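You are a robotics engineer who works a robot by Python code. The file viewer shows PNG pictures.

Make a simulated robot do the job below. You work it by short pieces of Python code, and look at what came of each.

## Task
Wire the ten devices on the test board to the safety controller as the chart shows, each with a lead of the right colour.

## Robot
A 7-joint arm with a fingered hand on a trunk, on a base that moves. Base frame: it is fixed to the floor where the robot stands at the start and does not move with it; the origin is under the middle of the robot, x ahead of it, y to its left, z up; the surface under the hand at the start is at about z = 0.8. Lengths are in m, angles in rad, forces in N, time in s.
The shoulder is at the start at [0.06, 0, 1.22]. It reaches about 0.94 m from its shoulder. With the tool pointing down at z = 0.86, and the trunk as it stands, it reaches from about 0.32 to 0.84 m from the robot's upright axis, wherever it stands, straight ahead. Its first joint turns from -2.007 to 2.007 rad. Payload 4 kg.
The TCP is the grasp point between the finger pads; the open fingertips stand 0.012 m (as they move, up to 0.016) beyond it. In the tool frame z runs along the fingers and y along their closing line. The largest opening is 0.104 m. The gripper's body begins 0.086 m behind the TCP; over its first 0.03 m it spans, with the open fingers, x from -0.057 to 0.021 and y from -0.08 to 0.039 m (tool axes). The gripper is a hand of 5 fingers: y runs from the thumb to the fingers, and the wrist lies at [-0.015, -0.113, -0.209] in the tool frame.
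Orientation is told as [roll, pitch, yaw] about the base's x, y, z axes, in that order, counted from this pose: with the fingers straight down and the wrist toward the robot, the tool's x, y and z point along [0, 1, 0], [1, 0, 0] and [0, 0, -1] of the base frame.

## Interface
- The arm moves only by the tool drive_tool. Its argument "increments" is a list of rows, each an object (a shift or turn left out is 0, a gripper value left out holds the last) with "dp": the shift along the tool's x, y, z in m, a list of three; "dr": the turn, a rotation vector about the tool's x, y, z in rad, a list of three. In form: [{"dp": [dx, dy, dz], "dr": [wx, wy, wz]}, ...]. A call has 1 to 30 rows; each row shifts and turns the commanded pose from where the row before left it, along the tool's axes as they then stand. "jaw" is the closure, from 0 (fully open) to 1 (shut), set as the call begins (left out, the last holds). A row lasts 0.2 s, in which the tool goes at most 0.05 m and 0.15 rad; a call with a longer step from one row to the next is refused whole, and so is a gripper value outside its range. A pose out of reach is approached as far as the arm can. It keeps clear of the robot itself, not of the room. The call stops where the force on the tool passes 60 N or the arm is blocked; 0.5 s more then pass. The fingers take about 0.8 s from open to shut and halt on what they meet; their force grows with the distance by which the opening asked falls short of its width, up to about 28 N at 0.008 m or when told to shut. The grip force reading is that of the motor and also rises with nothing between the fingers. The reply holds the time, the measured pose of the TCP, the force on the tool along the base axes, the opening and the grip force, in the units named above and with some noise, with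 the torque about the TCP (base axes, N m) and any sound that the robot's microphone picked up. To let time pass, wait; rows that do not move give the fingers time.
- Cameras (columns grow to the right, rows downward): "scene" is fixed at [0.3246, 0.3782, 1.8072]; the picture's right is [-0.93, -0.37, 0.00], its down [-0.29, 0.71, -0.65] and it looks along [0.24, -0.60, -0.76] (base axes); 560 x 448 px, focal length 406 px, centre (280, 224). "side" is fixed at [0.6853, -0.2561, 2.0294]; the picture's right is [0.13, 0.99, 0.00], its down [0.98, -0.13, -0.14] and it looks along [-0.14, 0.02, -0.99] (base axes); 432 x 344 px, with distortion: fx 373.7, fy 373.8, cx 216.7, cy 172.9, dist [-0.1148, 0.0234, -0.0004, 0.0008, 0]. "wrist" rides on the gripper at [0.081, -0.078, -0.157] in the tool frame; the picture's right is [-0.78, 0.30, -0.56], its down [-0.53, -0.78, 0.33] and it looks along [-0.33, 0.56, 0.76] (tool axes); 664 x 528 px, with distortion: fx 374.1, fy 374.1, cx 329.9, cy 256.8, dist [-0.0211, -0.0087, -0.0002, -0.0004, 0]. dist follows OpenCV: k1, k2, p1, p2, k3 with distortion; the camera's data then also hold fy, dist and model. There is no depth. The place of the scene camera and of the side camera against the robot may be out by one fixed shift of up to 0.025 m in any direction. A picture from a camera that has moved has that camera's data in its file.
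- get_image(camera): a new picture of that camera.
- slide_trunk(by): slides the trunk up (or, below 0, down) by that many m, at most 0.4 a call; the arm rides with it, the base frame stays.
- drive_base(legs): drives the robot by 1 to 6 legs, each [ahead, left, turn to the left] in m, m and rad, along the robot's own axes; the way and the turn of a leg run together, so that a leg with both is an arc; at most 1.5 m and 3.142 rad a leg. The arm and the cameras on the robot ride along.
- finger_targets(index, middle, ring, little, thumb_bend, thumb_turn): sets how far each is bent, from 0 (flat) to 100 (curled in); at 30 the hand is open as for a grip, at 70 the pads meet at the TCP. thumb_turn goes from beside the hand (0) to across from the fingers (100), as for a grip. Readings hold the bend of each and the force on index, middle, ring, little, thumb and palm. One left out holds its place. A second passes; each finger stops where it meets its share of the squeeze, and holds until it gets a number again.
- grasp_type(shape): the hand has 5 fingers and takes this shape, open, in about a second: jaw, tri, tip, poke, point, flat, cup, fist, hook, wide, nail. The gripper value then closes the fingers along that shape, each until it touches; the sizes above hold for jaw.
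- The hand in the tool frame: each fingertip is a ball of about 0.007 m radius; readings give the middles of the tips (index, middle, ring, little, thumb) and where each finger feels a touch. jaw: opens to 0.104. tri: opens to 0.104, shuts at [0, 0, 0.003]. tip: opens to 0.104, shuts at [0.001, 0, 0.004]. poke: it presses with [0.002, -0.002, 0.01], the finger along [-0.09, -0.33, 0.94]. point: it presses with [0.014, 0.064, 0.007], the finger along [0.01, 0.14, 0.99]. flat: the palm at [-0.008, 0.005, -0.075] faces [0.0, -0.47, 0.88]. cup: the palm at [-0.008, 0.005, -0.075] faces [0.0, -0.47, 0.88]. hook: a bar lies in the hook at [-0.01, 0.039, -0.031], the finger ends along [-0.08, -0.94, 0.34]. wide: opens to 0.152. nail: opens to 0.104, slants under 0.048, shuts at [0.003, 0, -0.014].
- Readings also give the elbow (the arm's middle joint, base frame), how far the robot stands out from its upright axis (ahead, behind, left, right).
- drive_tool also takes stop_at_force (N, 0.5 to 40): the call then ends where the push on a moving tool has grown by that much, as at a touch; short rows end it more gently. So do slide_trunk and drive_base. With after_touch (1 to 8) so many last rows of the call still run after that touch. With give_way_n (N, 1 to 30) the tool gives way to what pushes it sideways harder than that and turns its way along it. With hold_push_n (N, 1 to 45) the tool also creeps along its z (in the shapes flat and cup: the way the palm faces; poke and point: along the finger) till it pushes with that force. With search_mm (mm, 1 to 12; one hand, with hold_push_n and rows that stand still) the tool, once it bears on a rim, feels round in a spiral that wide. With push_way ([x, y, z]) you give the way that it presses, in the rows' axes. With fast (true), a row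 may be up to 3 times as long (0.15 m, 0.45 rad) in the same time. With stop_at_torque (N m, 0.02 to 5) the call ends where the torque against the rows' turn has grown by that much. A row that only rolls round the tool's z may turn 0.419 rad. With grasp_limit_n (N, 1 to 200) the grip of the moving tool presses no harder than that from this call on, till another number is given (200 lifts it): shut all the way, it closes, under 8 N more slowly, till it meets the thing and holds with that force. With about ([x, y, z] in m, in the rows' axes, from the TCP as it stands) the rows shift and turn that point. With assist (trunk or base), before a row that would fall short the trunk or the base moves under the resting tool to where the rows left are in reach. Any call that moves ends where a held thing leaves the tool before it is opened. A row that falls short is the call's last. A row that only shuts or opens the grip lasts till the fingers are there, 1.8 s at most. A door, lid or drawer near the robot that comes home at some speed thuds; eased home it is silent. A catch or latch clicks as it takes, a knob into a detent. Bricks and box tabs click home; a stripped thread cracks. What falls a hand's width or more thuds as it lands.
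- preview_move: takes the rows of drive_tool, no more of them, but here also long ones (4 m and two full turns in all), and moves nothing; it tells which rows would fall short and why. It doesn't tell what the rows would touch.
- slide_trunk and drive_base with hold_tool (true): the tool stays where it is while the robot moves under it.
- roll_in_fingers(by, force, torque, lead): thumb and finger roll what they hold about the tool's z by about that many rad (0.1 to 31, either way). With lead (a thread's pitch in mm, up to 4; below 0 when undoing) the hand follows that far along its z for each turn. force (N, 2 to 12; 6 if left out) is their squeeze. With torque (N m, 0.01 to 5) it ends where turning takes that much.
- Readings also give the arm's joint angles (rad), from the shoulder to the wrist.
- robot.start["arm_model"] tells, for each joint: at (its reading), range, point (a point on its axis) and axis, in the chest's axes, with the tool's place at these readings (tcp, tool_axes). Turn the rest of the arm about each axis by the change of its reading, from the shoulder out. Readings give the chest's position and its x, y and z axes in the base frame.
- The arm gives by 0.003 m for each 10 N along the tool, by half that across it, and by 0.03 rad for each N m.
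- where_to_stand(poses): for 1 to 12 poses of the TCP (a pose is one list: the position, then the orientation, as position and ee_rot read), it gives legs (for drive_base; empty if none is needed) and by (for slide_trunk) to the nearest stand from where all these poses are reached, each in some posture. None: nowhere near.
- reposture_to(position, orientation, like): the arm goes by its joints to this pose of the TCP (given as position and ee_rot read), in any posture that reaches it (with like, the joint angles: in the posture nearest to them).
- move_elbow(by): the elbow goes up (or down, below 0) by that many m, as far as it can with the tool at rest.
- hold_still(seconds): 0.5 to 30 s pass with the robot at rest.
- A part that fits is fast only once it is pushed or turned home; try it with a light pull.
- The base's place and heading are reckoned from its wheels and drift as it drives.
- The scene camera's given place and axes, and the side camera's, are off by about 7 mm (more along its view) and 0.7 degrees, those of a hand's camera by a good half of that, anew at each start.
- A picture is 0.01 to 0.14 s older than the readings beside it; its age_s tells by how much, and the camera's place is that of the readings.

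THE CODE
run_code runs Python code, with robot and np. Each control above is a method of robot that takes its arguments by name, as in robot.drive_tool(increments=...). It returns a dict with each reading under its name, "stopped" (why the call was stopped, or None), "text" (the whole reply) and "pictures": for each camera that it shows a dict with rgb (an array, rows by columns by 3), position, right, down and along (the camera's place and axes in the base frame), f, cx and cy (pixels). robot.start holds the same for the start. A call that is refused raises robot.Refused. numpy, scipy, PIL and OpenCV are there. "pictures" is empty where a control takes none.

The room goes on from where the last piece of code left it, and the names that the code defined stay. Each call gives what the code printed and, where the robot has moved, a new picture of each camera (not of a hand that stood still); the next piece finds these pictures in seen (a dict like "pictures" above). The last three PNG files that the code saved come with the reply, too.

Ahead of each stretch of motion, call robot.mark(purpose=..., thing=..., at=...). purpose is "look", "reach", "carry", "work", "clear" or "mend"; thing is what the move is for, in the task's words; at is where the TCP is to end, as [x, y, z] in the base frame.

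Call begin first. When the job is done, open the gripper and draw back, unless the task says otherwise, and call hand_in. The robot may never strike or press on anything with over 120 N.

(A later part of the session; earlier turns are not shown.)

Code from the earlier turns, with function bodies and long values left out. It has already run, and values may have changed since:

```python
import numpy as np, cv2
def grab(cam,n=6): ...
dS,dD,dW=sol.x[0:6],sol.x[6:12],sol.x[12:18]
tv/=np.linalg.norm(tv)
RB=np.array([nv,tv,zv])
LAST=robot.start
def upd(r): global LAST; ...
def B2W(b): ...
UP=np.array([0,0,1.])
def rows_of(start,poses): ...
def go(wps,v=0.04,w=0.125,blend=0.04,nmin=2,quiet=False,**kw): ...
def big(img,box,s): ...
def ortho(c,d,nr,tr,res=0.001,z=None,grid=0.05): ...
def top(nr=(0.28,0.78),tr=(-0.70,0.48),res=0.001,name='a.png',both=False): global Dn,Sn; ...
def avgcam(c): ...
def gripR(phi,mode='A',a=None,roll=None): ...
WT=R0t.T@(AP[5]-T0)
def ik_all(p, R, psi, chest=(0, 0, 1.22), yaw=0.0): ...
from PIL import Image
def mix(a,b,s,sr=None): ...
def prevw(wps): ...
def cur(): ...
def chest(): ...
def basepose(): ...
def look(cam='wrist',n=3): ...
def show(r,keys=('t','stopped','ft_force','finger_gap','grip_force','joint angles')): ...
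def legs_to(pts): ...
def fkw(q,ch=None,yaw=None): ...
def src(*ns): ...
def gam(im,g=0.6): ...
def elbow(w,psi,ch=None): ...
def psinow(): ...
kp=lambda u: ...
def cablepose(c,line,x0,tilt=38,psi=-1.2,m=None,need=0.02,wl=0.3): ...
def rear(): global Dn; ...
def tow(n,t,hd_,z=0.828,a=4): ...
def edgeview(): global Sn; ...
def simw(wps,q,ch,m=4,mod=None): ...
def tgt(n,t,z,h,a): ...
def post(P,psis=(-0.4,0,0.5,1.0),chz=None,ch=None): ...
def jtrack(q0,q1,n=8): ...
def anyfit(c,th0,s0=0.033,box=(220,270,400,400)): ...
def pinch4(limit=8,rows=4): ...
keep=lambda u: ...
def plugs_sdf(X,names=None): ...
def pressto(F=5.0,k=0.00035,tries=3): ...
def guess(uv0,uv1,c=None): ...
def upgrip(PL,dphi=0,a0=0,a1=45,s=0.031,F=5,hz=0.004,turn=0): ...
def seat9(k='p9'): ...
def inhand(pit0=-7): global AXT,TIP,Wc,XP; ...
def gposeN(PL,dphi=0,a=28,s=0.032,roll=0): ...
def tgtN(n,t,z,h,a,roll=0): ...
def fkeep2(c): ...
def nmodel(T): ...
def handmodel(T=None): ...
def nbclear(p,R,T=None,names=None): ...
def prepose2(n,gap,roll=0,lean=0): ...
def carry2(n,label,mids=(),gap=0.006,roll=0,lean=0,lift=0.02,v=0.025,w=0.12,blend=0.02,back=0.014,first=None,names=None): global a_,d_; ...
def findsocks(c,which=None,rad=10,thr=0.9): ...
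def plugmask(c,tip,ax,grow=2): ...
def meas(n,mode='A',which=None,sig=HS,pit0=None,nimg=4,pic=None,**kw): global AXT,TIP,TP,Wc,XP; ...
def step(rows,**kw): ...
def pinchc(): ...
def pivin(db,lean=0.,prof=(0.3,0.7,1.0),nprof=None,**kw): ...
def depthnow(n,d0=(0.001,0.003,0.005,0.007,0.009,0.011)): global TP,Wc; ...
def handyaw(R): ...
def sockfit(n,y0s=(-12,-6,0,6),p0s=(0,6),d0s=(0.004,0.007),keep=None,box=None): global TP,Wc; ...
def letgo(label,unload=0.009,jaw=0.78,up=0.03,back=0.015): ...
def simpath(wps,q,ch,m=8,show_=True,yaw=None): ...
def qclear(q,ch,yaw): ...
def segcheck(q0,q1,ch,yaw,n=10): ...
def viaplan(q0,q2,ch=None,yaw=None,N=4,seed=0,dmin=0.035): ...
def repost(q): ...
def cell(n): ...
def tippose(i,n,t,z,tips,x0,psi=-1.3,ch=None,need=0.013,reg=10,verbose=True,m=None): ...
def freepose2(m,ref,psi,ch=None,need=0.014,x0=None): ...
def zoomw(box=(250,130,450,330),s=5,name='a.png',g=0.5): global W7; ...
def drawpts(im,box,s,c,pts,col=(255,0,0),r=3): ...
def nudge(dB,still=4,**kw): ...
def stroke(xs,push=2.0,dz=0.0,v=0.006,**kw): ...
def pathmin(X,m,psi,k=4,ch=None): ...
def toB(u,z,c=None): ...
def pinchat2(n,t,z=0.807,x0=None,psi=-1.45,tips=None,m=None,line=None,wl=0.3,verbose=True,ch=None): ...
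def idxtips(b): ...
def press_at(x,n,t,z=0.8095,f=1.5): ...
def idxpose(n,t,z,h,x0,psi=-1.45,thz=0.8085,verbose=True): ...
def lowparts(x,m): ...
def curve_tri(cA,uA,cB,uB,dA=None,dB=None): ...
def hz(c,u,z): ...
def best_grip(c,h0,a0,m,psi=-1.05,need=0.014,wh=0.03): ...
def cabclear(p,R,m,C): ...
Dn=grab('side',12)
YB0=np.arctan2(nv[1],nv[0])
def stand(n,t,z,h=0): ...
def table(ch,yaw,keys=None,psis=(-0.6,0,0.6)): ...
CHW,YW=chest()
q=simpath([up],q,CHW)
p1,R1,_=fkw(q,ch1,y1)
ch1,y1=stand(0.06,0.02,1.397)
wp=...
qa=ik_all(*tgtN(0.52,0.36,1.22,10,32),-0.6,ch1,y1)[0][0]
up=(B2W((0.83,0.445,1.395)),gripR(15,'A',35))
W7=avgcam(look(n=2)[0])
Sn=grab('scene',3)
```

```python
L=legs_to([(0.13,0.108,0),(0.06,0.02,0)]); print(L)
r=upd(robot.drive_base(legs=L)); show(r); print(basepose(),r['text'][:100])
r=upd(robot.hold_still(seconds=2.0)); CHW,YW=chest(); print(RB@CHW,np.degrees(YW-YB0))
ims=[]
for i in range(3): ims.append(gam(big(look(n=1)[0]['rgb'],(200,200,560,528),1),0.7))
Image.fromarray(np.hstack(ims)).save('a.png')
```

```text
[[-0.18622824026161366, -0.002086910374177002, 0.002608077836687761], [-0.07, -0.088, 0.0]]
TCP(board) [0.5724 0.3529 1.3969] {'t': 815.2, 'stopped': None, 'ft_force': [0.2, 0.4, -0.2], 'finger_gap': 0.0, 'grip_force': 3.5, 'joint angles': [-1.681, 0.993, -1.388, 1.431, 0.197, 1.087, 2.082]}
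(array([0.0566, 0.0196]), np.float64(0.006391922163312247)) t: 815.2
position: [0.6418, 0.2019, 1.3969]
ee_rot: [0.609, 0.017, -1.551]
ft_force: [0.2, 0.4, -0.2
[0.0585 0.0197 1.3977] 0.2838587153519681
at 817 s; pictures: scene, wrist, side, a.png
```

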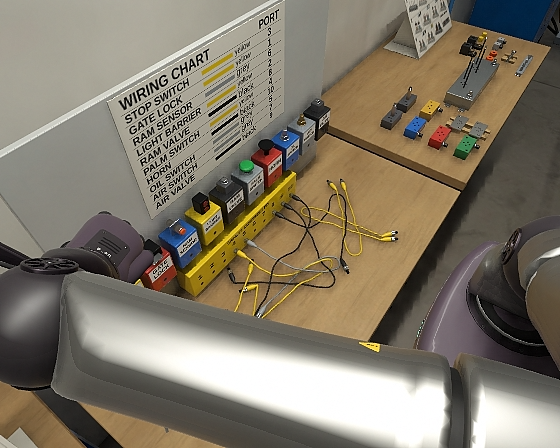

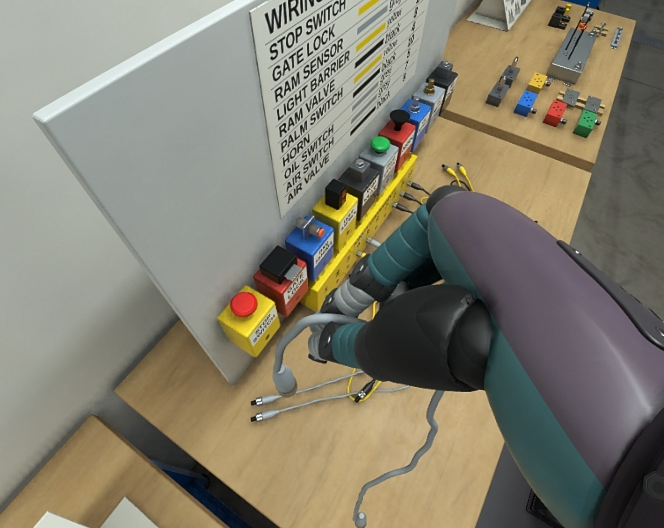

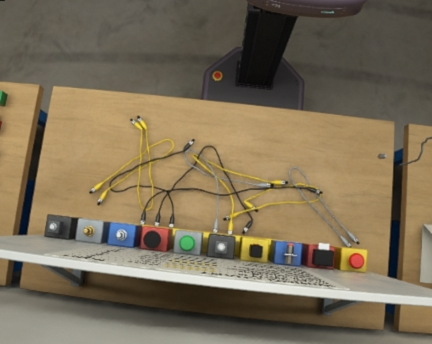

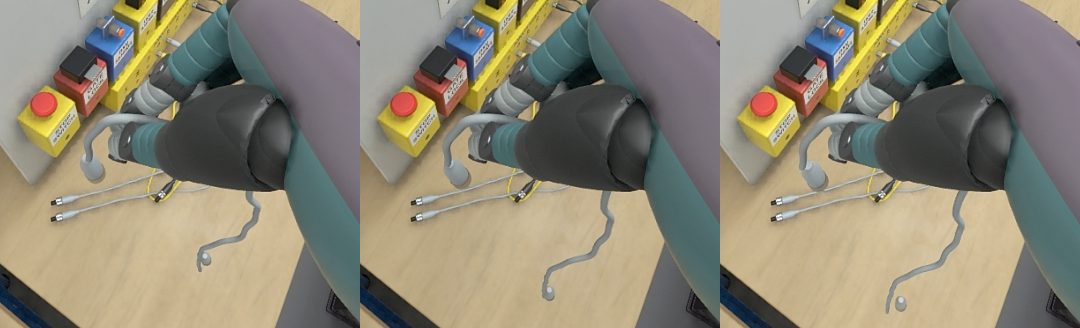

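```python
fr=[]
for i in range(10):
    r_=robot.get_image(camera='side'); fr.append(r_['pictures']['side']['rgb'].copy())
c=dict(Dn); ims=[]
for f in fr[:10]:
    c['rgb']=f; ims.append(ortho(c,dD,(0.36,0.66),(0.2,0.55),0.0015,z=0.87))
Image.fromarray(np.vstack([np.hstack(ims[:5]),np.hstack(ims[5:])])).save('a.png')
q=np.array(LAST['joint angles']); wp=[tgtN(0.62,0.335,1.40,10,35),tgtN(0.615,0.335,1.34,10,35),tgtN(0.53,0.345,1.24,10,33)]
qa=simpath(wp,q,CHW)
for P in (tgtN(0.45,0.10,0.99,0,32),tgtN(0.45,0.05,0.97,0,32)):
    for psi in (-0.3,0):
        qb=ik_all(*P,psi,CHW,YW)[1][0]; print(qb.round(2),np.round(segcheck(qa,qb,CHW,YW),2),[(RB@fkw(qa+(qb-qa)*s)[0]).round(2).tolist() for s in np.linspace(0,1,7)])
```

```text
0 [0.627 0.335 1.387] [-1.49  1.06 -1.34  1.28  0.22  1.14  2.1 ] margin 0.30 step 0.02 E [0.14 0.33 1.57] W [0.48 0.42 1.55] arm/board 0.296 hand 0.175 chest 0.285
1 [0.622 0.335 1.327] [-1.51  1.14 -1.3   1.36  0.26  1.04  2.15] margin 0.45 step 0.01 E [0.14 0.34 1.54] W [0.47 0.42 1.49] arm/board 0.287 hand 0.175 chest 0.265
2 [0.536 0.345 1.227] [-1.7   1.25 -1.22  1.56  0.33  0.95  2.29] margin 0.25 step 0.03 E [0.07 0.35 1.51] W [0.39 0.43 1.39] arm/board 0.295 hand 0.190 chest 0.237
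[-0.98  1.33 -0.23  1.99  1.75 -0.57  0.96] [0.12 0.1  0.12 0.   0.44] [[0.54, 0.35, 1.23], [0.54, 0.34, 1.14], [0.54, 0.33, 1.07], [0.54, 0.3, 1.03], [0.53, 0.25, 1.0], [0.51, 0.18, 0.98], [0.46, 0.1, 0.98]]
[-0.73  1.3  -0.    1.99  1.56 -0.82  1.  ] [0.12 0.11 0.12 0.01 0.45] [[0.54, 0.35, 1.23], [0.55, 0.33, 1.13], [0.55, 0.31, 1.05], [0.55, 0.28, 1.01], [0.54, 0.23, 0.98], [0.51, 0.16, 0.97], [0.46, 0.1, 0.98]]
[-0.84  1.4  -0.21  2.01  1.43 -0.61  1.21] [0.1  0.09 0.11 0.   0.48] [[0.54, 0.35, 1.23], [0.55, 0.32, 1.13], [0.55, 0.29, 1.06], [0.55, 0.24, 1.01], [0.54, 0.19, 0.98], [0.51, 0.12, 0.96], [0.46, 0.05, 0.96]]
[-0.58  1.38  0.    2.01  1.32 -0.86  1.13] [0.1  0.1  0.11 0.01 0.49] [[0.54, 0.35, 1.23], [0.56, 0.31, 1.12], [0.56, 0.27, 1.05], [0.56, 0.23, 0.99], [0.54, 0.17, 0.96], [0.51, 0.11, 0.95], [0.46, 0.05, 0.96]]
at 822 s; pictures: a.png
```

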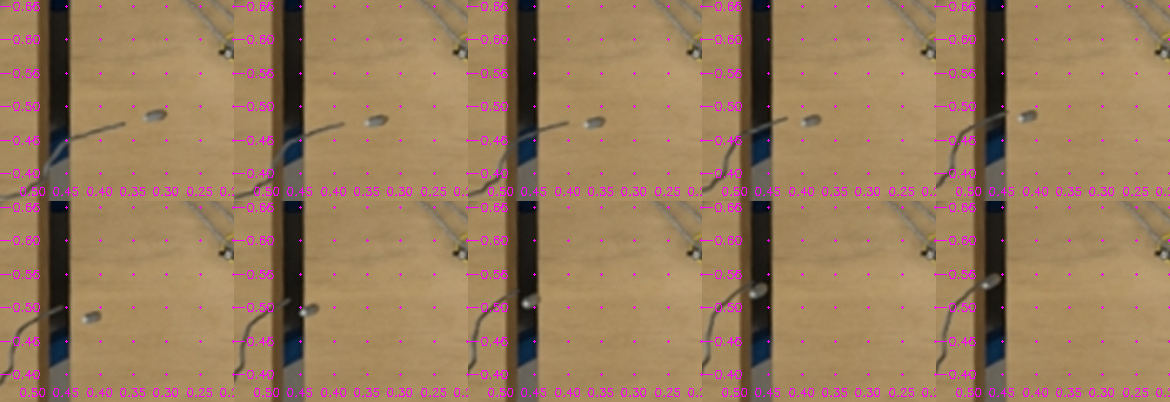

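```python
p0,R0=cur(); R1=gripR(10,'A',35)
r=go([(B2W((0.585,0.315,1.39)),R1)],v=0.006,w=0.03,quiet=True)
r=go([(B2W((0.585,0.315,1.325)),R1)],v=0.0035,w=0.03)
ims=[]
for i in range(4):
    c=dict(Dn); c['rgb']=robot.get_image(camera='side')['pictures']['side']['rgb']; ims.append(ortho(c,dD,(0.30,0.70),(0.1,0.55),0.0012,z=0.81))
Image.fromarray(np.hstack(ims)).save('a.png')
```

```text
rows 21 err mm [-1.  -2.7 -1.8] deg 0.56
TCP(board) [0.584  0.3123 1.3232] {'t': 831.6, 'stopped': None, 'ft_force': [-0.3, 1.0, -1.2], 'finger_gap': 0.0, 'grip_force': 3.5, 'joint angles': [-1.634, 1.098, -1.332, 1.538, 0.248, 0.981, 2.166]}
at 832 s; pictures: scene, wrist, side, a.png
```

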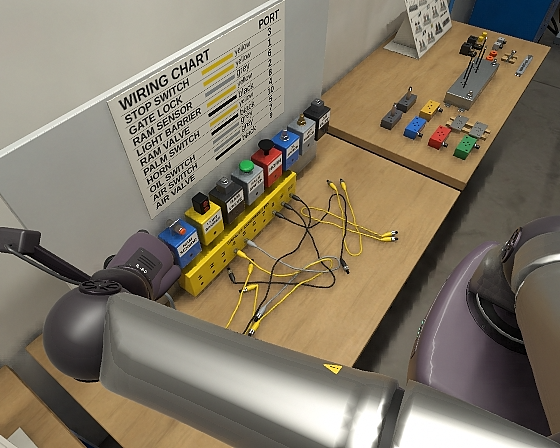

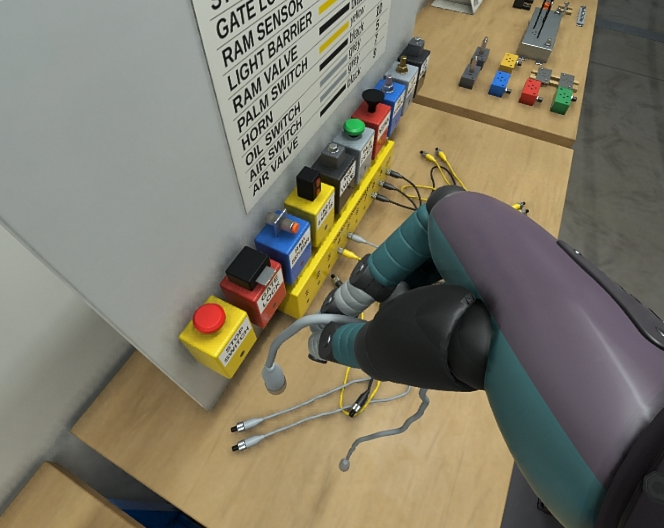

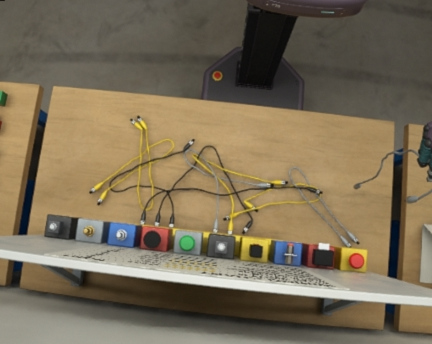

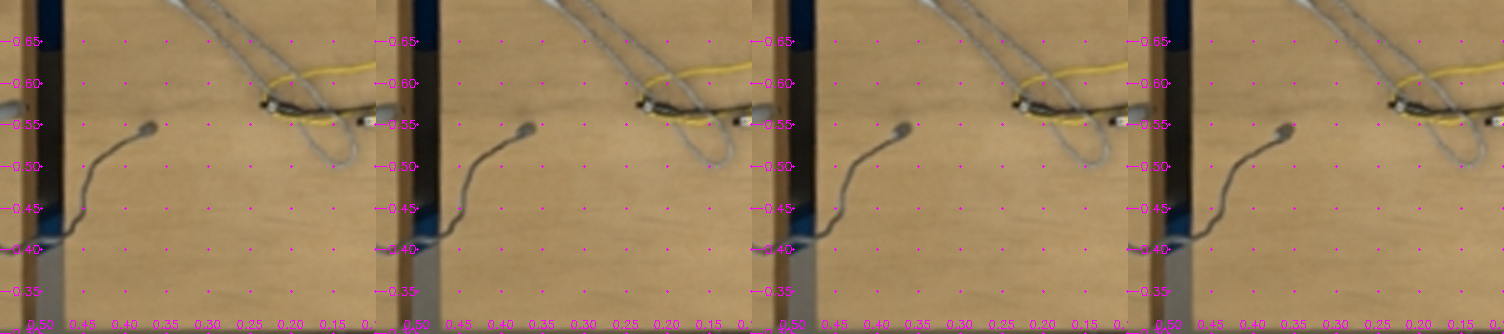

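```python
r=go([(B2W((0.545,0.31,1.30)),R1),(B2W((0.515,0.305,1.23)),R1)],v=0.01,w=0.03)
top(nr=(0.28,0.70),tr=(-0.2,0.55),res=0.0008)
CHW,YW=chest(); qa=np.array(LAST['joint angles'])
for P in (tgtN(0.44,0.08,0.99,0,32),tgtN(0.43,0.05,0.98,0,32),tgtN(0.42,0.10,1.0,0,32)):
    for psi in (-0.3,0):
        qb=ik_all(*P,psi,CHW,YW)[1][0]; print(qb.round(2),np.round(segcheck(qa,qb,CHW,YW),2),[(RB@fkw(qa+(qb-qa)*s)[0]).round(2).tolist() for s in np.linspace(0,1,7)])
```

```text
rows 14 err mm [-0.   1.1  1. ] deg 0.25
TCP(board) [0.515  0.3061 1.231 ] {'t': 839.3, 'stopped': None, 'ft_force': [-0.1, 0.2, 0.4], 'finger_gap': 0.0, 'grip_force': 3.5, 'joint angles': [-1.799, 1.204, -1.243, 1.754, 0.33, 0.841, 2.297]}
[-0.96  1.34 -0.22  2.04  1.62 -0.57  1.09] [0.12 0.09 0.1  0.   0.42] [[0.51, 0.31, 1.23], [0.52, 0.3, 1.15], [0.52, 0.28, 1.08], [0.52, 0.25, 1.04], [0.51, 0.2, 1.0], [0.49, 0.14, 0.98], [0.45, 0.08, 0.98]]
[-0.69  1.31  0.    2.04  1.47 -0.83  1.08] [0.12 0.09 0.11 0.   0.42] [[0.51, 0.31, 1.23], [0.53, 0.29, 1.14], [0.53, 0.27, 1.07], [0.53, 0.23, 1.02], [0.52, 0.19, 0.99], [0.49, 0.13, 0.97], [0.45, 0.08, 0.98]]
[-0.89  1.39 -0.21  2.07  1.42 -0.61  1.27] [0.11 0.07 0.1  0.   0.44] [[0.51, 0.31, 1.23], [0.52, 0.29, 1.15], [0.53, 0.26, 1.08], [0.52, 0.22, 1.03], [0.51, 0.17, 0.99], [0.48, 0.11, 0.97], [0.44, 0.05, 0.97]]
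[-0.63  1.36  0.    2.07  1.33 -0.86  1.2 ] [0.11 0.08 0.1  0.   0.45] [[0.51, 0.31, 1.23], [0.53, 0.28, 1.14], [0.54, 0.25, 1.06], [0.53, 0.2, 1.01], [0.51, 0.15, 0.98], [0.48, 0.1, 0.96], [0.44, 0.05, 0.97]]
[-1.07  1.31 -0.23  2.06  1.76 -0.55  1.03] [0.13 0.08 0.11 0.   0.41] [[0.51, 0.31, 1.23], [0.51, 0.31, 1.15], [0.51, 0.3, 1.08], [0.51, 0.27, 1.04], [0.5, 0.23, 1.01], [0.47, 0.17, 0.99], [0.43, 0.1, 0.99]]
[-0.8   1.28 -0.    2.06  1.58 -0.81  1.07] [0.13 0.08 0.11 0.   0.41] [[0.51, 0.31, 1.23], [0.52, 0.3, 1.14], [0.52, 0.28, 1.07], [0.52, 0.25, 1.02], [0.5, 0.21, 0.99], [0.47, 0.15, 0.98], [0.43, 0.1, 0.99]]
at 840 s; pictures: scene, wrist, side, a.png
```

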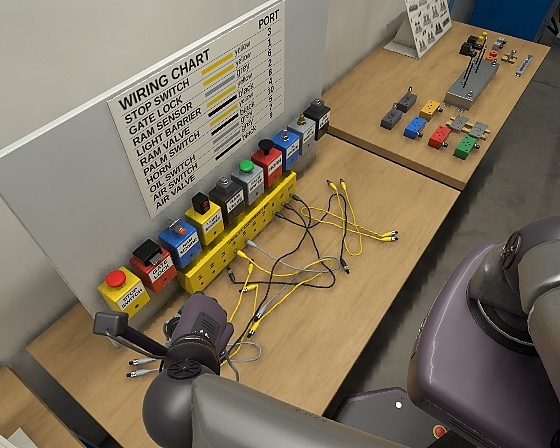

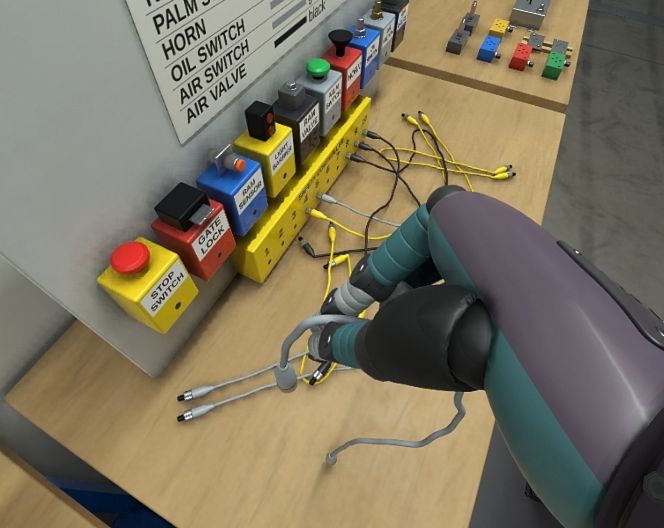

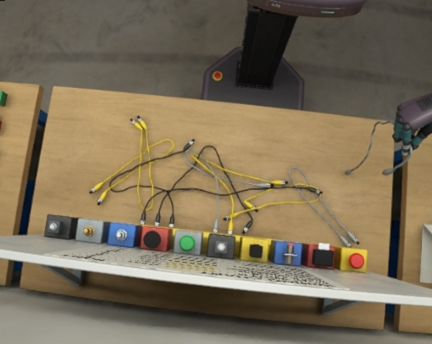

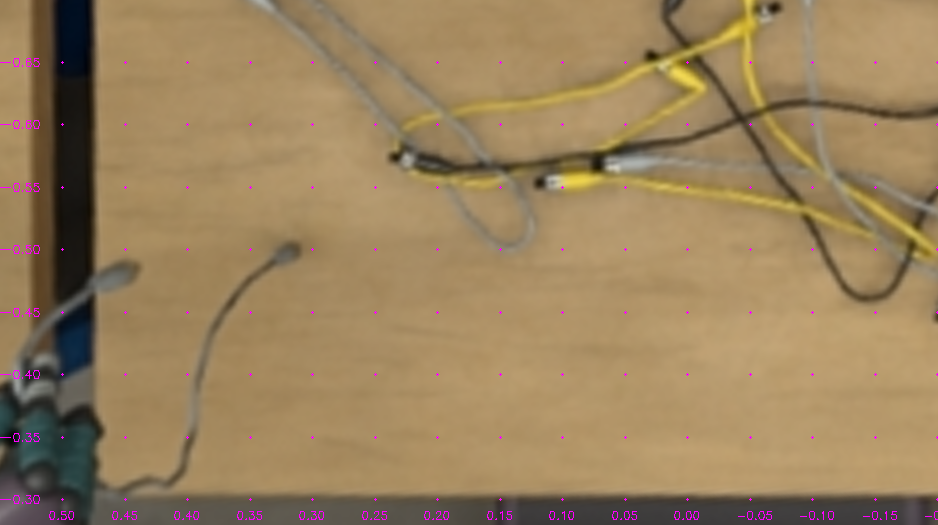

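```python
for P in (tgtN(0.44,0.12,1.08,0,32),tgtN(0.45,0.08,1.06,0,32),tgtN(0.45,0.08,1.06,15,32),tgtN(0.45,0.10,1.08,25,32)):
    for psi in (-0.4,0):
        qb=ik_all(*P,psi,CHW,YW)[1][0]; print(qb.round(2),np.round(segcheck(qa,qb,CHW,YW),2),[(RB@fkw(qa+(qb-qa)*s)[0]).round(2).tolist() for s in np.linspace(0,1,7)])
simpath([tgtN(0.48,0.22,1.20,10,35),tgtN(0.46,0.16,1.14,10,35)],qa,CHW)
```

```text
[-1.2   1.07 -0.4   2.14  2.12 -0.5   0.6 ] [0.15 0.09 0.11 0.   0.36] [[0.51, 0.31, 1.23], [0.51, 0.32, 1.16], [0.51, 0.33, 1.12], [0.51, 0.31, 1.1], [0.52, 0.26, 1.08], [0.5, 0.2, 1.07], [0.45, 0.12, 1.07]]
[-0.8   1.    0.    2.14  1.76 -0.83  0.8 ] [0.15 0.1  0.12 0.01 0.36] [[0.51, 0.31, 1.23], [0.52, 0.31, 1.15], [0.52, 0.3, 1.09], [0.52, 0.28, 1.07], [0.52, 0.24, 1.05], [0.49, 0.18, 1.05], [0.45, 0.12, 1.07]]
[-1.06  1.14 -0.37  2.16  1.78 -0.47  0.88] [0.15 0.09 0.1  0.   0.37] [[0.51, 0.31, 1.23], [0.52, 0.3, 1.16], [0.52, 0.29, 1.11], [0.52, 0.26, 1.08], [0.52, 0.21, 1.06], [0.5, 0.15, 1.05], [0.46, 0.08, 1.05]]
[-0.67  1.07  0.    2.16  1.55 -0.82  0.93] [0.14 0.09 0.11 0.01 0.38] [[0.51, 0.31, 1.23], [0.52, 0.29, 1.14], [0.53, 0.27, 1.08], [0.53, 0.24, 1.05], [0.52, 0.19, 1.04], [0.5, 0.14, 1.03], [0.46, 0.08, 1.05]]
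[-1.02  1.16 -0.34  2.27  1.15 -0.57  1.3 ] [0.15 0.06 0.07 0.   0.34] [[0.51, 0.31, 1.23], [0.52, 0.28, 1.16], [0.52, 0.25, 1.11], [0.51, 0.22, 1.07], [0.5, 0.17, 1.05], [0.48, 0.13, 1.04], [0.46, 0.08, 1.05]]
[-0.62  1.1   0.    2.27  1.14 -0.9   1.08] [0.14 0.06 0.09 0.02 0.36] [[0.51, 0.31, 1.23], [0.53, 0.27, 1.15], [0.53, 0.24, 1.08], [0.52, 0.2, 1.05], [0.5, 0.16, 1.03], [0.48, 0.12, 1.03], [0.46, 0.08, 1.05]]
[-1.05  1.1  -0.36  2.34  0.94 -0.63  1.36] [0.15 0.05 0.06 0.01 0.31] [[0.51, 0.31, 1.23], [0.52, 0.28, 1.17], [0.52, 0.25, 1.12], [0.51, 0.21, 1.08], [0.5, 0.18, 1.07], [0.48, 0.14, 1.06], [0.46, 0.1, 1.07]]
[-0.63  1.03  0.    2.34  0.99 -0.93  1.06] [0.14 0.05 0.08 0.03 0.34] [[0.51, 0.31, 1.23], [0.53, 0.27, 1.15], [0.52, 0.23, 1.09], [0.51, 0.2, 1.05], [0.49, 0.17, 1.04], [0.48, 0.14, 1.04], [0.46, 0.1, 1.07]]
0 [0.487 0.22  1.187] [-1.83  1.21 -1.17  2.04  0.38  0.57  2.27] margin 0.13 step 0.04 E [0.03 0.34 1.52] W [0.34 0.31 1.35] arm/board 0.387 hand 0.268 chest 0.154
1 [0.467 0.16  1.127] [-1.76  1.29 -0.99  2.19  0.48  0.31  2.28] margin 0.13 step 0.03 E [0.05 0.35 1.5 ] W [0.32 0.25 1.29] arm/board 0.411 hand 0.264 chest 0.097
at 840 s; pictures: none, as the robot has not moved
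```

```python
r=go([tgtN(0.48,0.225,1.21,10,35),tgtN(0.465,0.16,1.14,10,35)],v=0.012,w=0.04)
top(nr=(0.28,0.70),tr=(-0.2,0.55),res=0.0008)
CHW,YW=chest(); qa=np.array(LAST['joint angles'])
for P in (tgtN(0.46,0.02,0.99,0,32),tgtN(0.46,-0.02,0.97,0,32)):
    for psi in (-0.3,0):
        qb=ik_all(*P,psi,CHW,YW)[1][0]; print(qb.round(2),np.round(segcheck(qa,qb,CHW,YW),2),[(RB@fkw(qa+(qb-qa)*s)[0]).round(2).tolist() for s in np.linspace(0,1,7)])
```

```text
rows 18 err mm [-0.  -0.8 -0.6] deg 0.48
TCP(board) [0.4717 0.1594 1.1264] {'t': 844.0, 'stopped': None, 'ft_force': [0.8, -0.8, -0.2], 'finger_gap': 0.0, 'grip_force': 3.8, 'joint angles': [-1.74, 1.272, -0.983, 2.182, 0.431, 0.29, 2.318]}
[-0.72  1.35 -0.22  2.07  1.27 -0.65  1.25] [0.13 0.08 0.04 0.   0.23] [[0.47, 0.16, 1.13], [0.48, 0.15, 1.08], [0.48, 0.13, 1.05], [0.49, 0.11, 1.02], [0.49, 0.08, 1.0], [0.48, 0.05, 0.99], [0.47, 0.02, 0.98]]
[-0.46  1.32  0.    2.07  1.21 -0.89  1.13] [0.12 0.08 0.04 0.   0.23] [[0.47, 0.16, 1.13], [0.48, 0.14, 1.07], [0.48, 0.12, 1.03], [0.48, 0.1, 1.0], [0.48, 0.08, 0.99], [0.48, 0.05, 0.98], [0.47, 0.02, 0.98]]
[-0.56  1.42 -0.2   2.06  1.08 -0.73  1.34] [0.11 0.08 0.04 0.   0.26] [[0.47, 0.16, 1.13], [0.48, 0.14, 1.08], [0.49, 0.11, 1.04], [0.49, 0.08, 1.01], [0.49, 0.05, 0.99], [0.48, 0.01, 0.97], [0.47, -0.02, 0.96]]
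[-0.31  1.4  -0.    2.06  1.03 -0.96  1.18] [0.1  0.08 0.04 0.   0.27] [[0.47, 0.16, 1.13], [0.48, 0.13, 1.07], [0.49, 0.1, 1.03], [0.48, 0.07, 0.99], [0.48, 0.04, 0.97], [0.48, 0.01, 0.96], [0.47, -0.02, 0.96]]
at 844 s; pictures: scene, wrist, side, a.png
```

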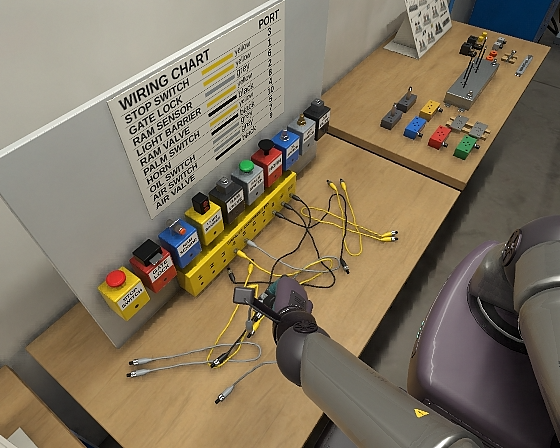

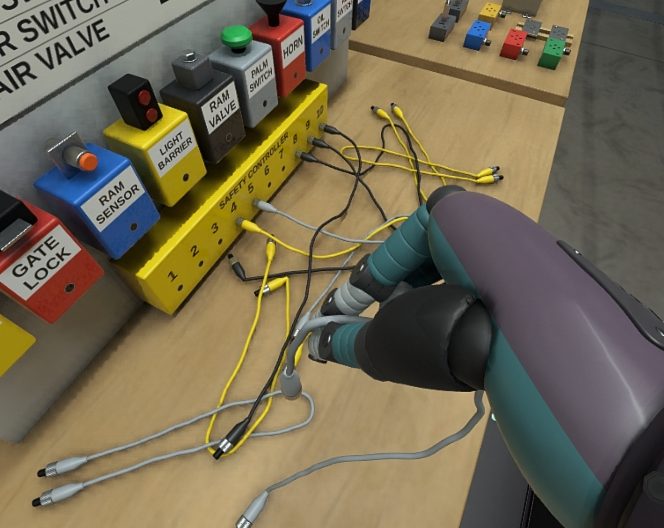

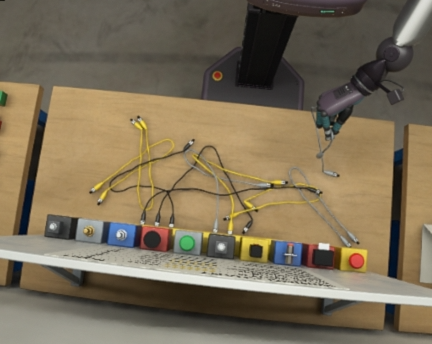

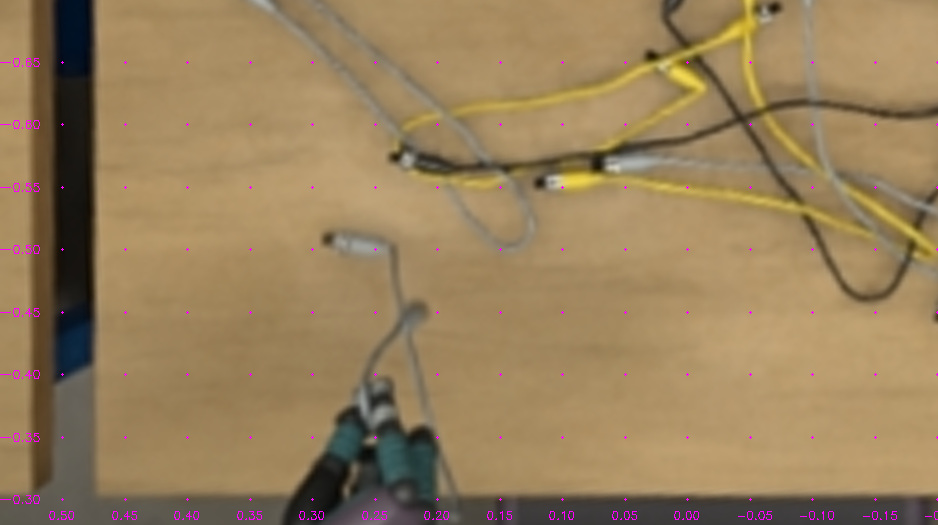

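```python
qb=ik_all(*tgtN(0.45,-0.04,0.985,-25,32),0.0,CHW,YW)[1][0]; print(qb.round(2),np.round(segcheck(qa,qb,CHW,YW),2),[(RB@fkw(qa+(qb-qa)*s)[0]).round(2).tolist() for s in np.linspace(0,1,7)])
r=repost(qb)
top(nr=(0.28,0.70),tr=(-0.3,0.45),res=0.0008)
```

```text
[-0.32  1.32 -0.    1.97  1.58 -0.81  1.  ] [0.12 0.08 0.07 0.   0.3 ] [[0.47, 0.16, 1.13], [0.48, 0.14, 1.07], [0.49, 0.12, 1.03], [0.5, 0.09, 1.0], [0.5, 0.04, 0.99], [0.49, -0.0, 0.98], [0.46, -0.04, 0.97]]
Traceback (most recent call last):
  File "code445", line 2, in <module>
    r=repost(qb)
  File "code350", line 26, in repost
    p,R,_=fkw(q); pos,ori=unread(p,R); r=upd(robot.reposture_to(position=pos,orientation=ori,like=[float(x) for x in q])); show(r); return r
                                             ~~~~~~~~~~~~~~~~~~^^^^^^^^^^^^^^^^^^^^^^^^^^^^^^^^^^^^^^^^^^^^^^^^^^^^^^^^^
Refused: it found no way there; nothing moved
at 845 s; pictures: scene, wrist, side
```

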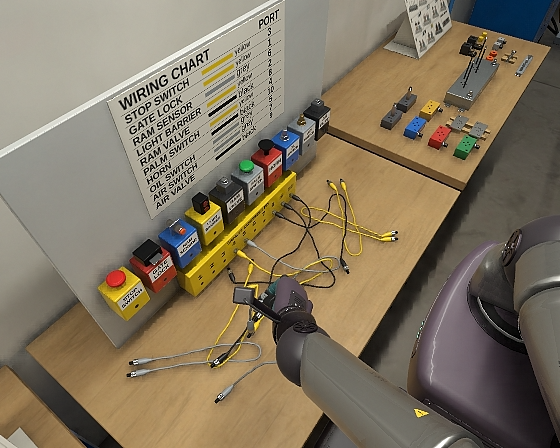

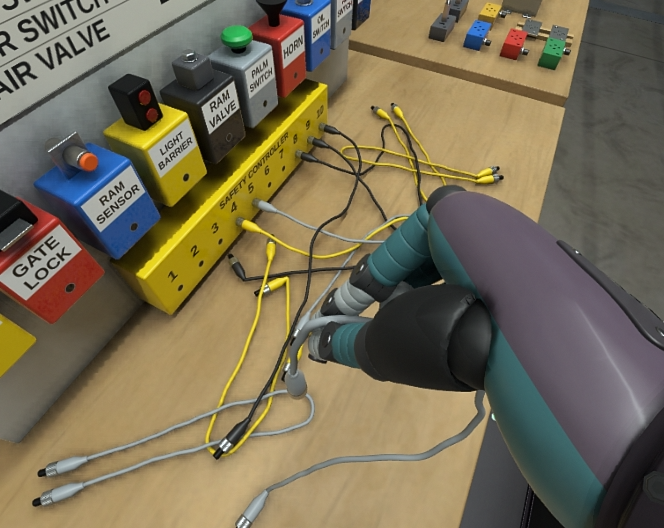

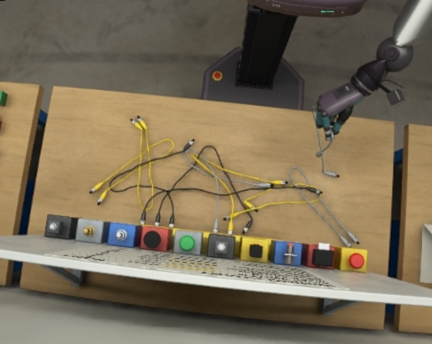

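```python
wp=[tgtN(0.47,0.07,1.05,10,33),tgtN(0.46,-0.04,0.985,0,32),tgtN(0.44,-0.075,0.92,-20,32),tgtN(0.405,-0.06,0.85,-25,30)]
simpath(wp,qa,CHW); r=prevw(wp); print(r['text'])
print(robot.preview_move(increments=rows_of(cur(),[fkw(qb)[:2]]))['text'])
```

```text
0 [0.476 0.07  1.037] [-1.41  1.46 -0.73  2.19  0.47 -0.1   2.31] margin 0.25 step 0.05 E [0.17 0.36 1.44] W [0.33 0.16 1.2 ] arm/board 0.377 hand 0.246 chest 0.068
1 [ 0.466 -0.041  0.972] [-1.08  1.65 -0.62  2.11  0.46 -0.28  2.36] margin 0.47 step 0.04 E [0.28 0.33 1.37] W [0.34 0.07 1.14] arm/board 0.355 hand 0.182 chest 0.066
2 [ 0.445 -0.078  0.907] [-1.04  1.82 -0.61  1.88  0.63  0.04  2.48] margin 0.52 step 0.04 E [0.29 0.31 1.31] W [0.37 0.07 1.08] arm/board 0.327 hand 0.117 chest 0.078
3 [ 0.41  -0.063  0.836] [-1.13  1.98 -0.56  1.71  0.72  0.19  2.61] margin 0.39 step 0.02 E [0.25 0.31 1.26] W [0.35 0.09 1.01] arm/board 0.329 hand 0.049 chest 0.085
would fall short: row 4 (row 4: the arm would meet the robot's body; short by 0.075 m and 0.087 rad; another posture of the arm reaches the last pose; with assist the robot looks for a place from which the rows are in reach)

would fall short: row 4 (row 4: the arm would meet the robot's body; short by 0.075 m and 0.087 rad; another posture of the arm reaches the last pose; with assist the robot looks for a place from which the rows are in reach)
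fingertips at the last pose, as now bent (base frame): [[0.383, -0.168, 0.836], [0.356, -0.138, 0.881], [0.344, -0.126, 0.879], [0.335, -0.116, 0.877], [0.386, -0.159, 0.832]]
every row is in reach
fingertips at the last pose, as now bent (base frame): [[0.433, -0.16, 0.971], [0.405, -0.129, 1.015], [0.392, -0.116, 1.012], [0.384, -0.107, 1.01], [0.436, -0.15, 0.967]]
at 845 s; pictures: scene, wrist, side
```

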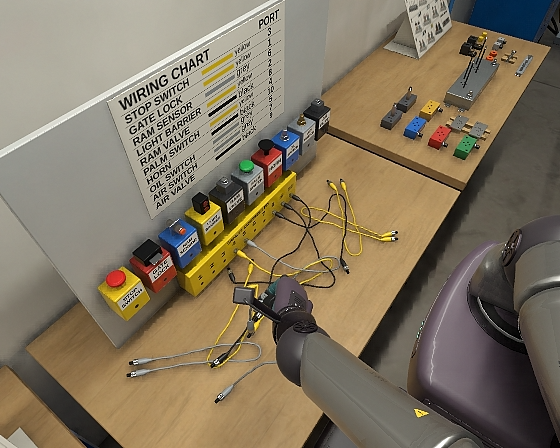

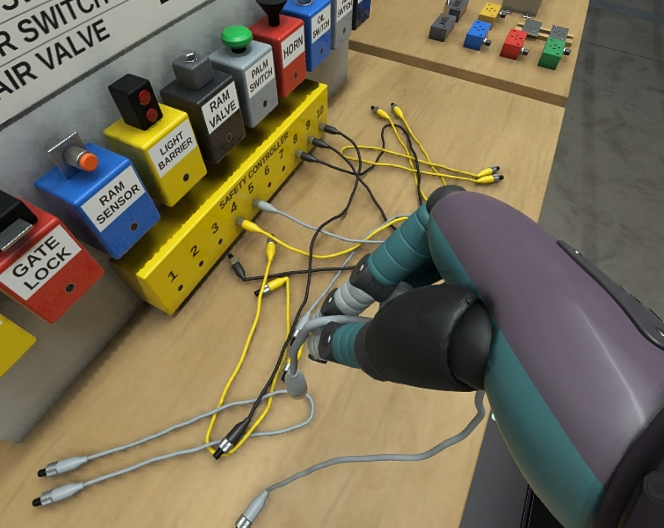

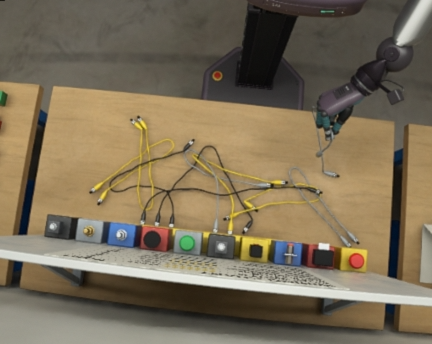

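```python
wp=[tgtN(0.47,0.07,1.06,10,33),tgtN(0.46,-0.045,1.0,5,32)]
r=go(wp,v=0.015,w=0.05); print(psinow(),r['elbow'])
top(nr=(0.28,0.70),tr=(-0.3,0.45),res=0.0008)
```

```text
rows 19 err mm [ 0.4 -1.1  0.4] deg 0.36
TCP(board) [ 0.4664 -0.0465  0.987 ] {'t': 849.5, 'stopped': None, 'ft_force': [-0.2, 0.2, 0.1], 'finger_gap': 0.0, 'grip_force': 3.6, 'joint angles': [-1.063, 1.618, -0.635, 2.185, 0.377, -0.4, 2.346]}
-1.07 [0.3567, 0.2418, 1.3789]
at 850 s; pictures: scene, wrist, side, a.png
```

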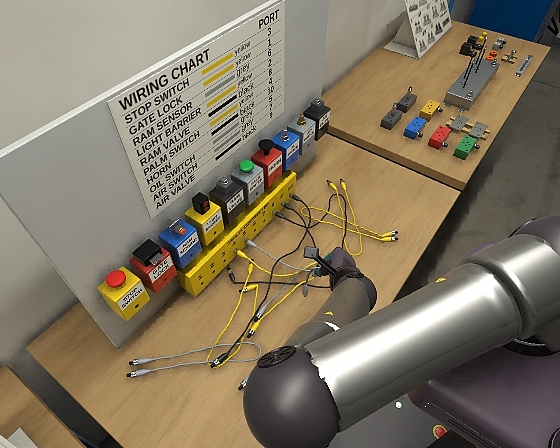

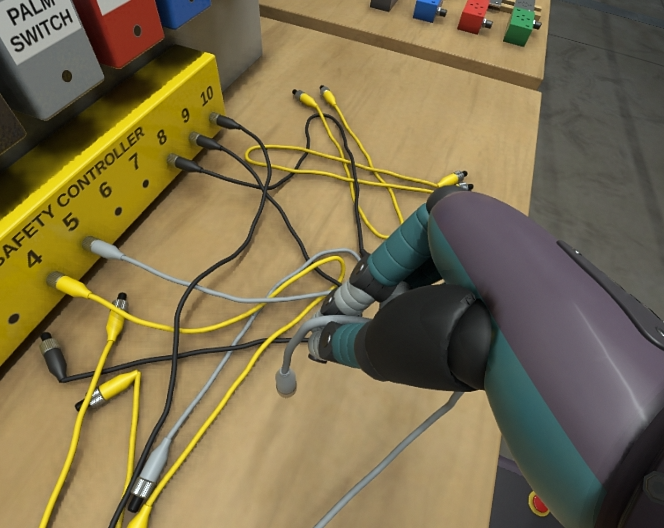

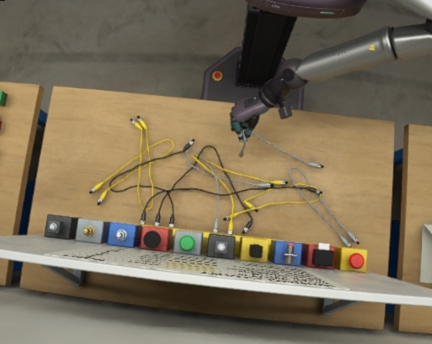

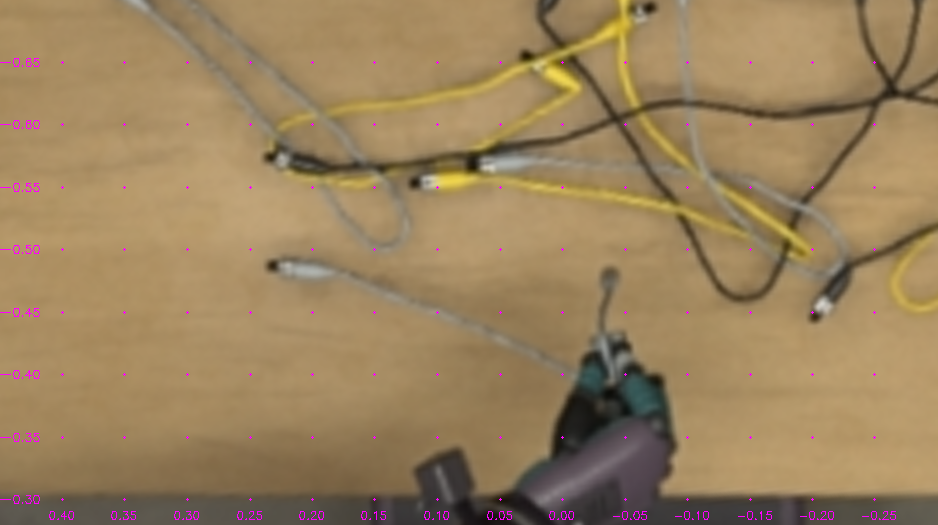

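```python
CHW,YW=chest(); p,R=cur(); dz=elbow(p+R@WT,-0.25)[2]-LAST['elbow'][2]; print(dz)
r=upd(robot.move_elbow(by=float(dz))); show(r); print(psinow())
r=upd(robot.slide_trunk(by=-0.075)); show(r); CHW,YW=chest()
W7=avgcam(look(n=2)[0]); Image.fromarray(gam(big(W7['rgb'],(200,260,440,500),3),0.8)).save('b.png')
wp=[(B2W((0.42,-0.04,0.865)),gripR(5,'A',32)),(B2W((0.395,-0.04,0.835)),gripR(5,'A',25))]; simpath(wp,np.array(LAST['joint angles']),CHW); r=prevw(wp)
```

```text
0.09990511584257211
TCP(board) [ 0.4667 -0.0461  0.9887] {'t': 851.9, 'stopped': None, 'ft_force': [0.3, -0.5, -0.4], 'finger_gap': 0.0, 'grip_force': 3.9, 'joint angles': [-0.476, 1.346, -0.225, 2.18, 0.852, -0.817, 1.395]}
-0.33999999999999986
TCP(board) [ 0.4662 -0.047   0.915 ] {'t': 853.4, 'stopped': None, 'ft_force': [0.4, -0.1, -0.3], 'finger_gap': 0.0, 'grip_force': 3.8, 'joint angles': [-0.478, 1.347, -0.225, 2.18, 0.85, -0.815, 1.398]}
0 [ 0.42  -0.04   0.865] [-0.48  1.55 -0.14  2.14  0.84 -0.95  1.53] margin 0.48 step 0.03 E [0.43 0.18 1.33] W [0.29 0.06 1.04] arm/board 0.317 hand 0.075 chest 0.074
1 [ 0.395 -0.04   0.835] [-0.48  1.6  -0.13  2.1   0.87 -0.86  1.45] margin 0.52 step 0.01 E [0.43 0.18 1.31] W [0.28 0.06 1.02] arm/board 0.317 hand 0.053 chest 0.074
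every row is in reach
at 854 s; pictures: scene, wrist, side, b.png
```

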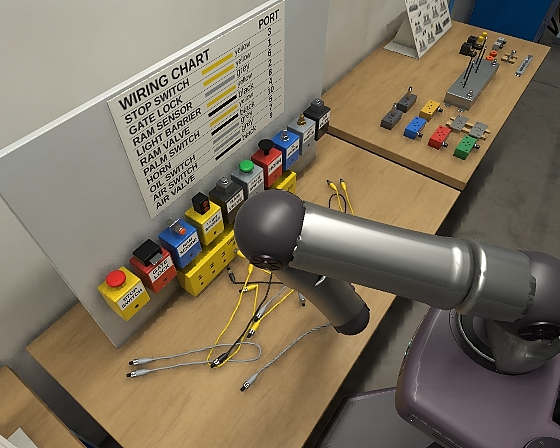

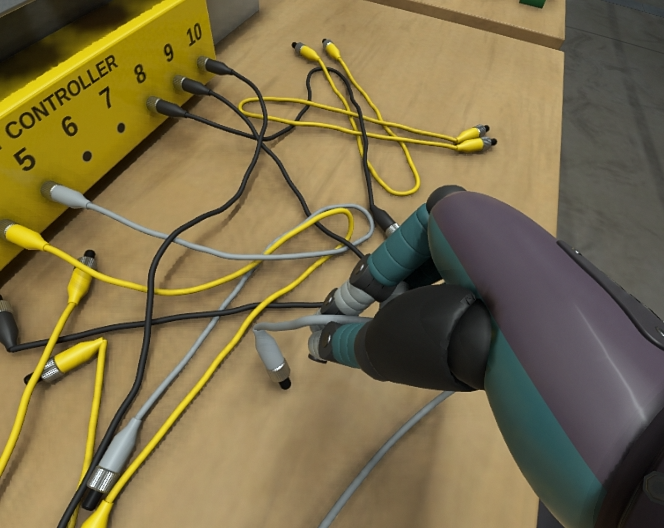

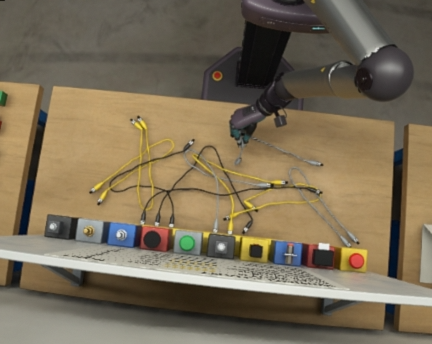

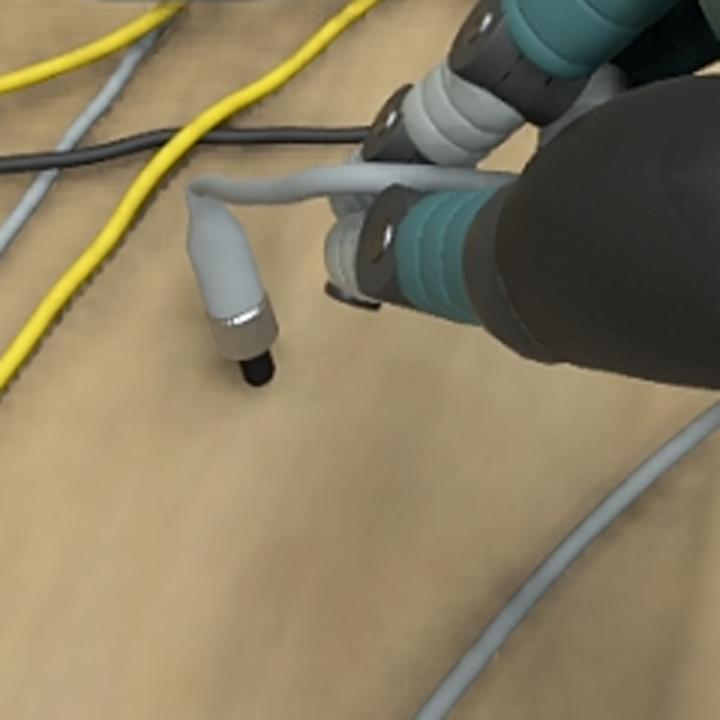

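```python
wp=[(B2W((0.425,-0.05,0.89)),gripR(5,'A',32)),(B2W((0.40,-0.065,0.86)),gripR(8,'A',28)),(B2W((0.39,-0.07,0.83)),gripR(10,'A',24))]
r=go(wp,v=0.008,w=0.04,blend=0.01,stop_at_force=4)
W7=avgcam(look(n=2)[0]); Image.fromarray(gam(big(W7['rgb'],(120,220,440,500),3),0.8)).save('b.png'); top(nr=(0.28,0.70),tr=(-0.3,0.45),res=0.0008)
```

```text
rows 17 err mm [-0.5  2.  -1.5] deg 0.21
TCP(board) [ 0.3895 -0.068   0.8285] {'t': 859.4, 'stopped': None, 'ft_force': [0.1, 0.0, 0.7], 'finger_gap': 0.0, 'grip_force': 3.5, 'joint angles': [-0.426, 1.679, -0.194, 2.094, 0.684, -0.934, 1.51]}
at 860 s; pictures: scene, wrist, side, b.png, a.png
```

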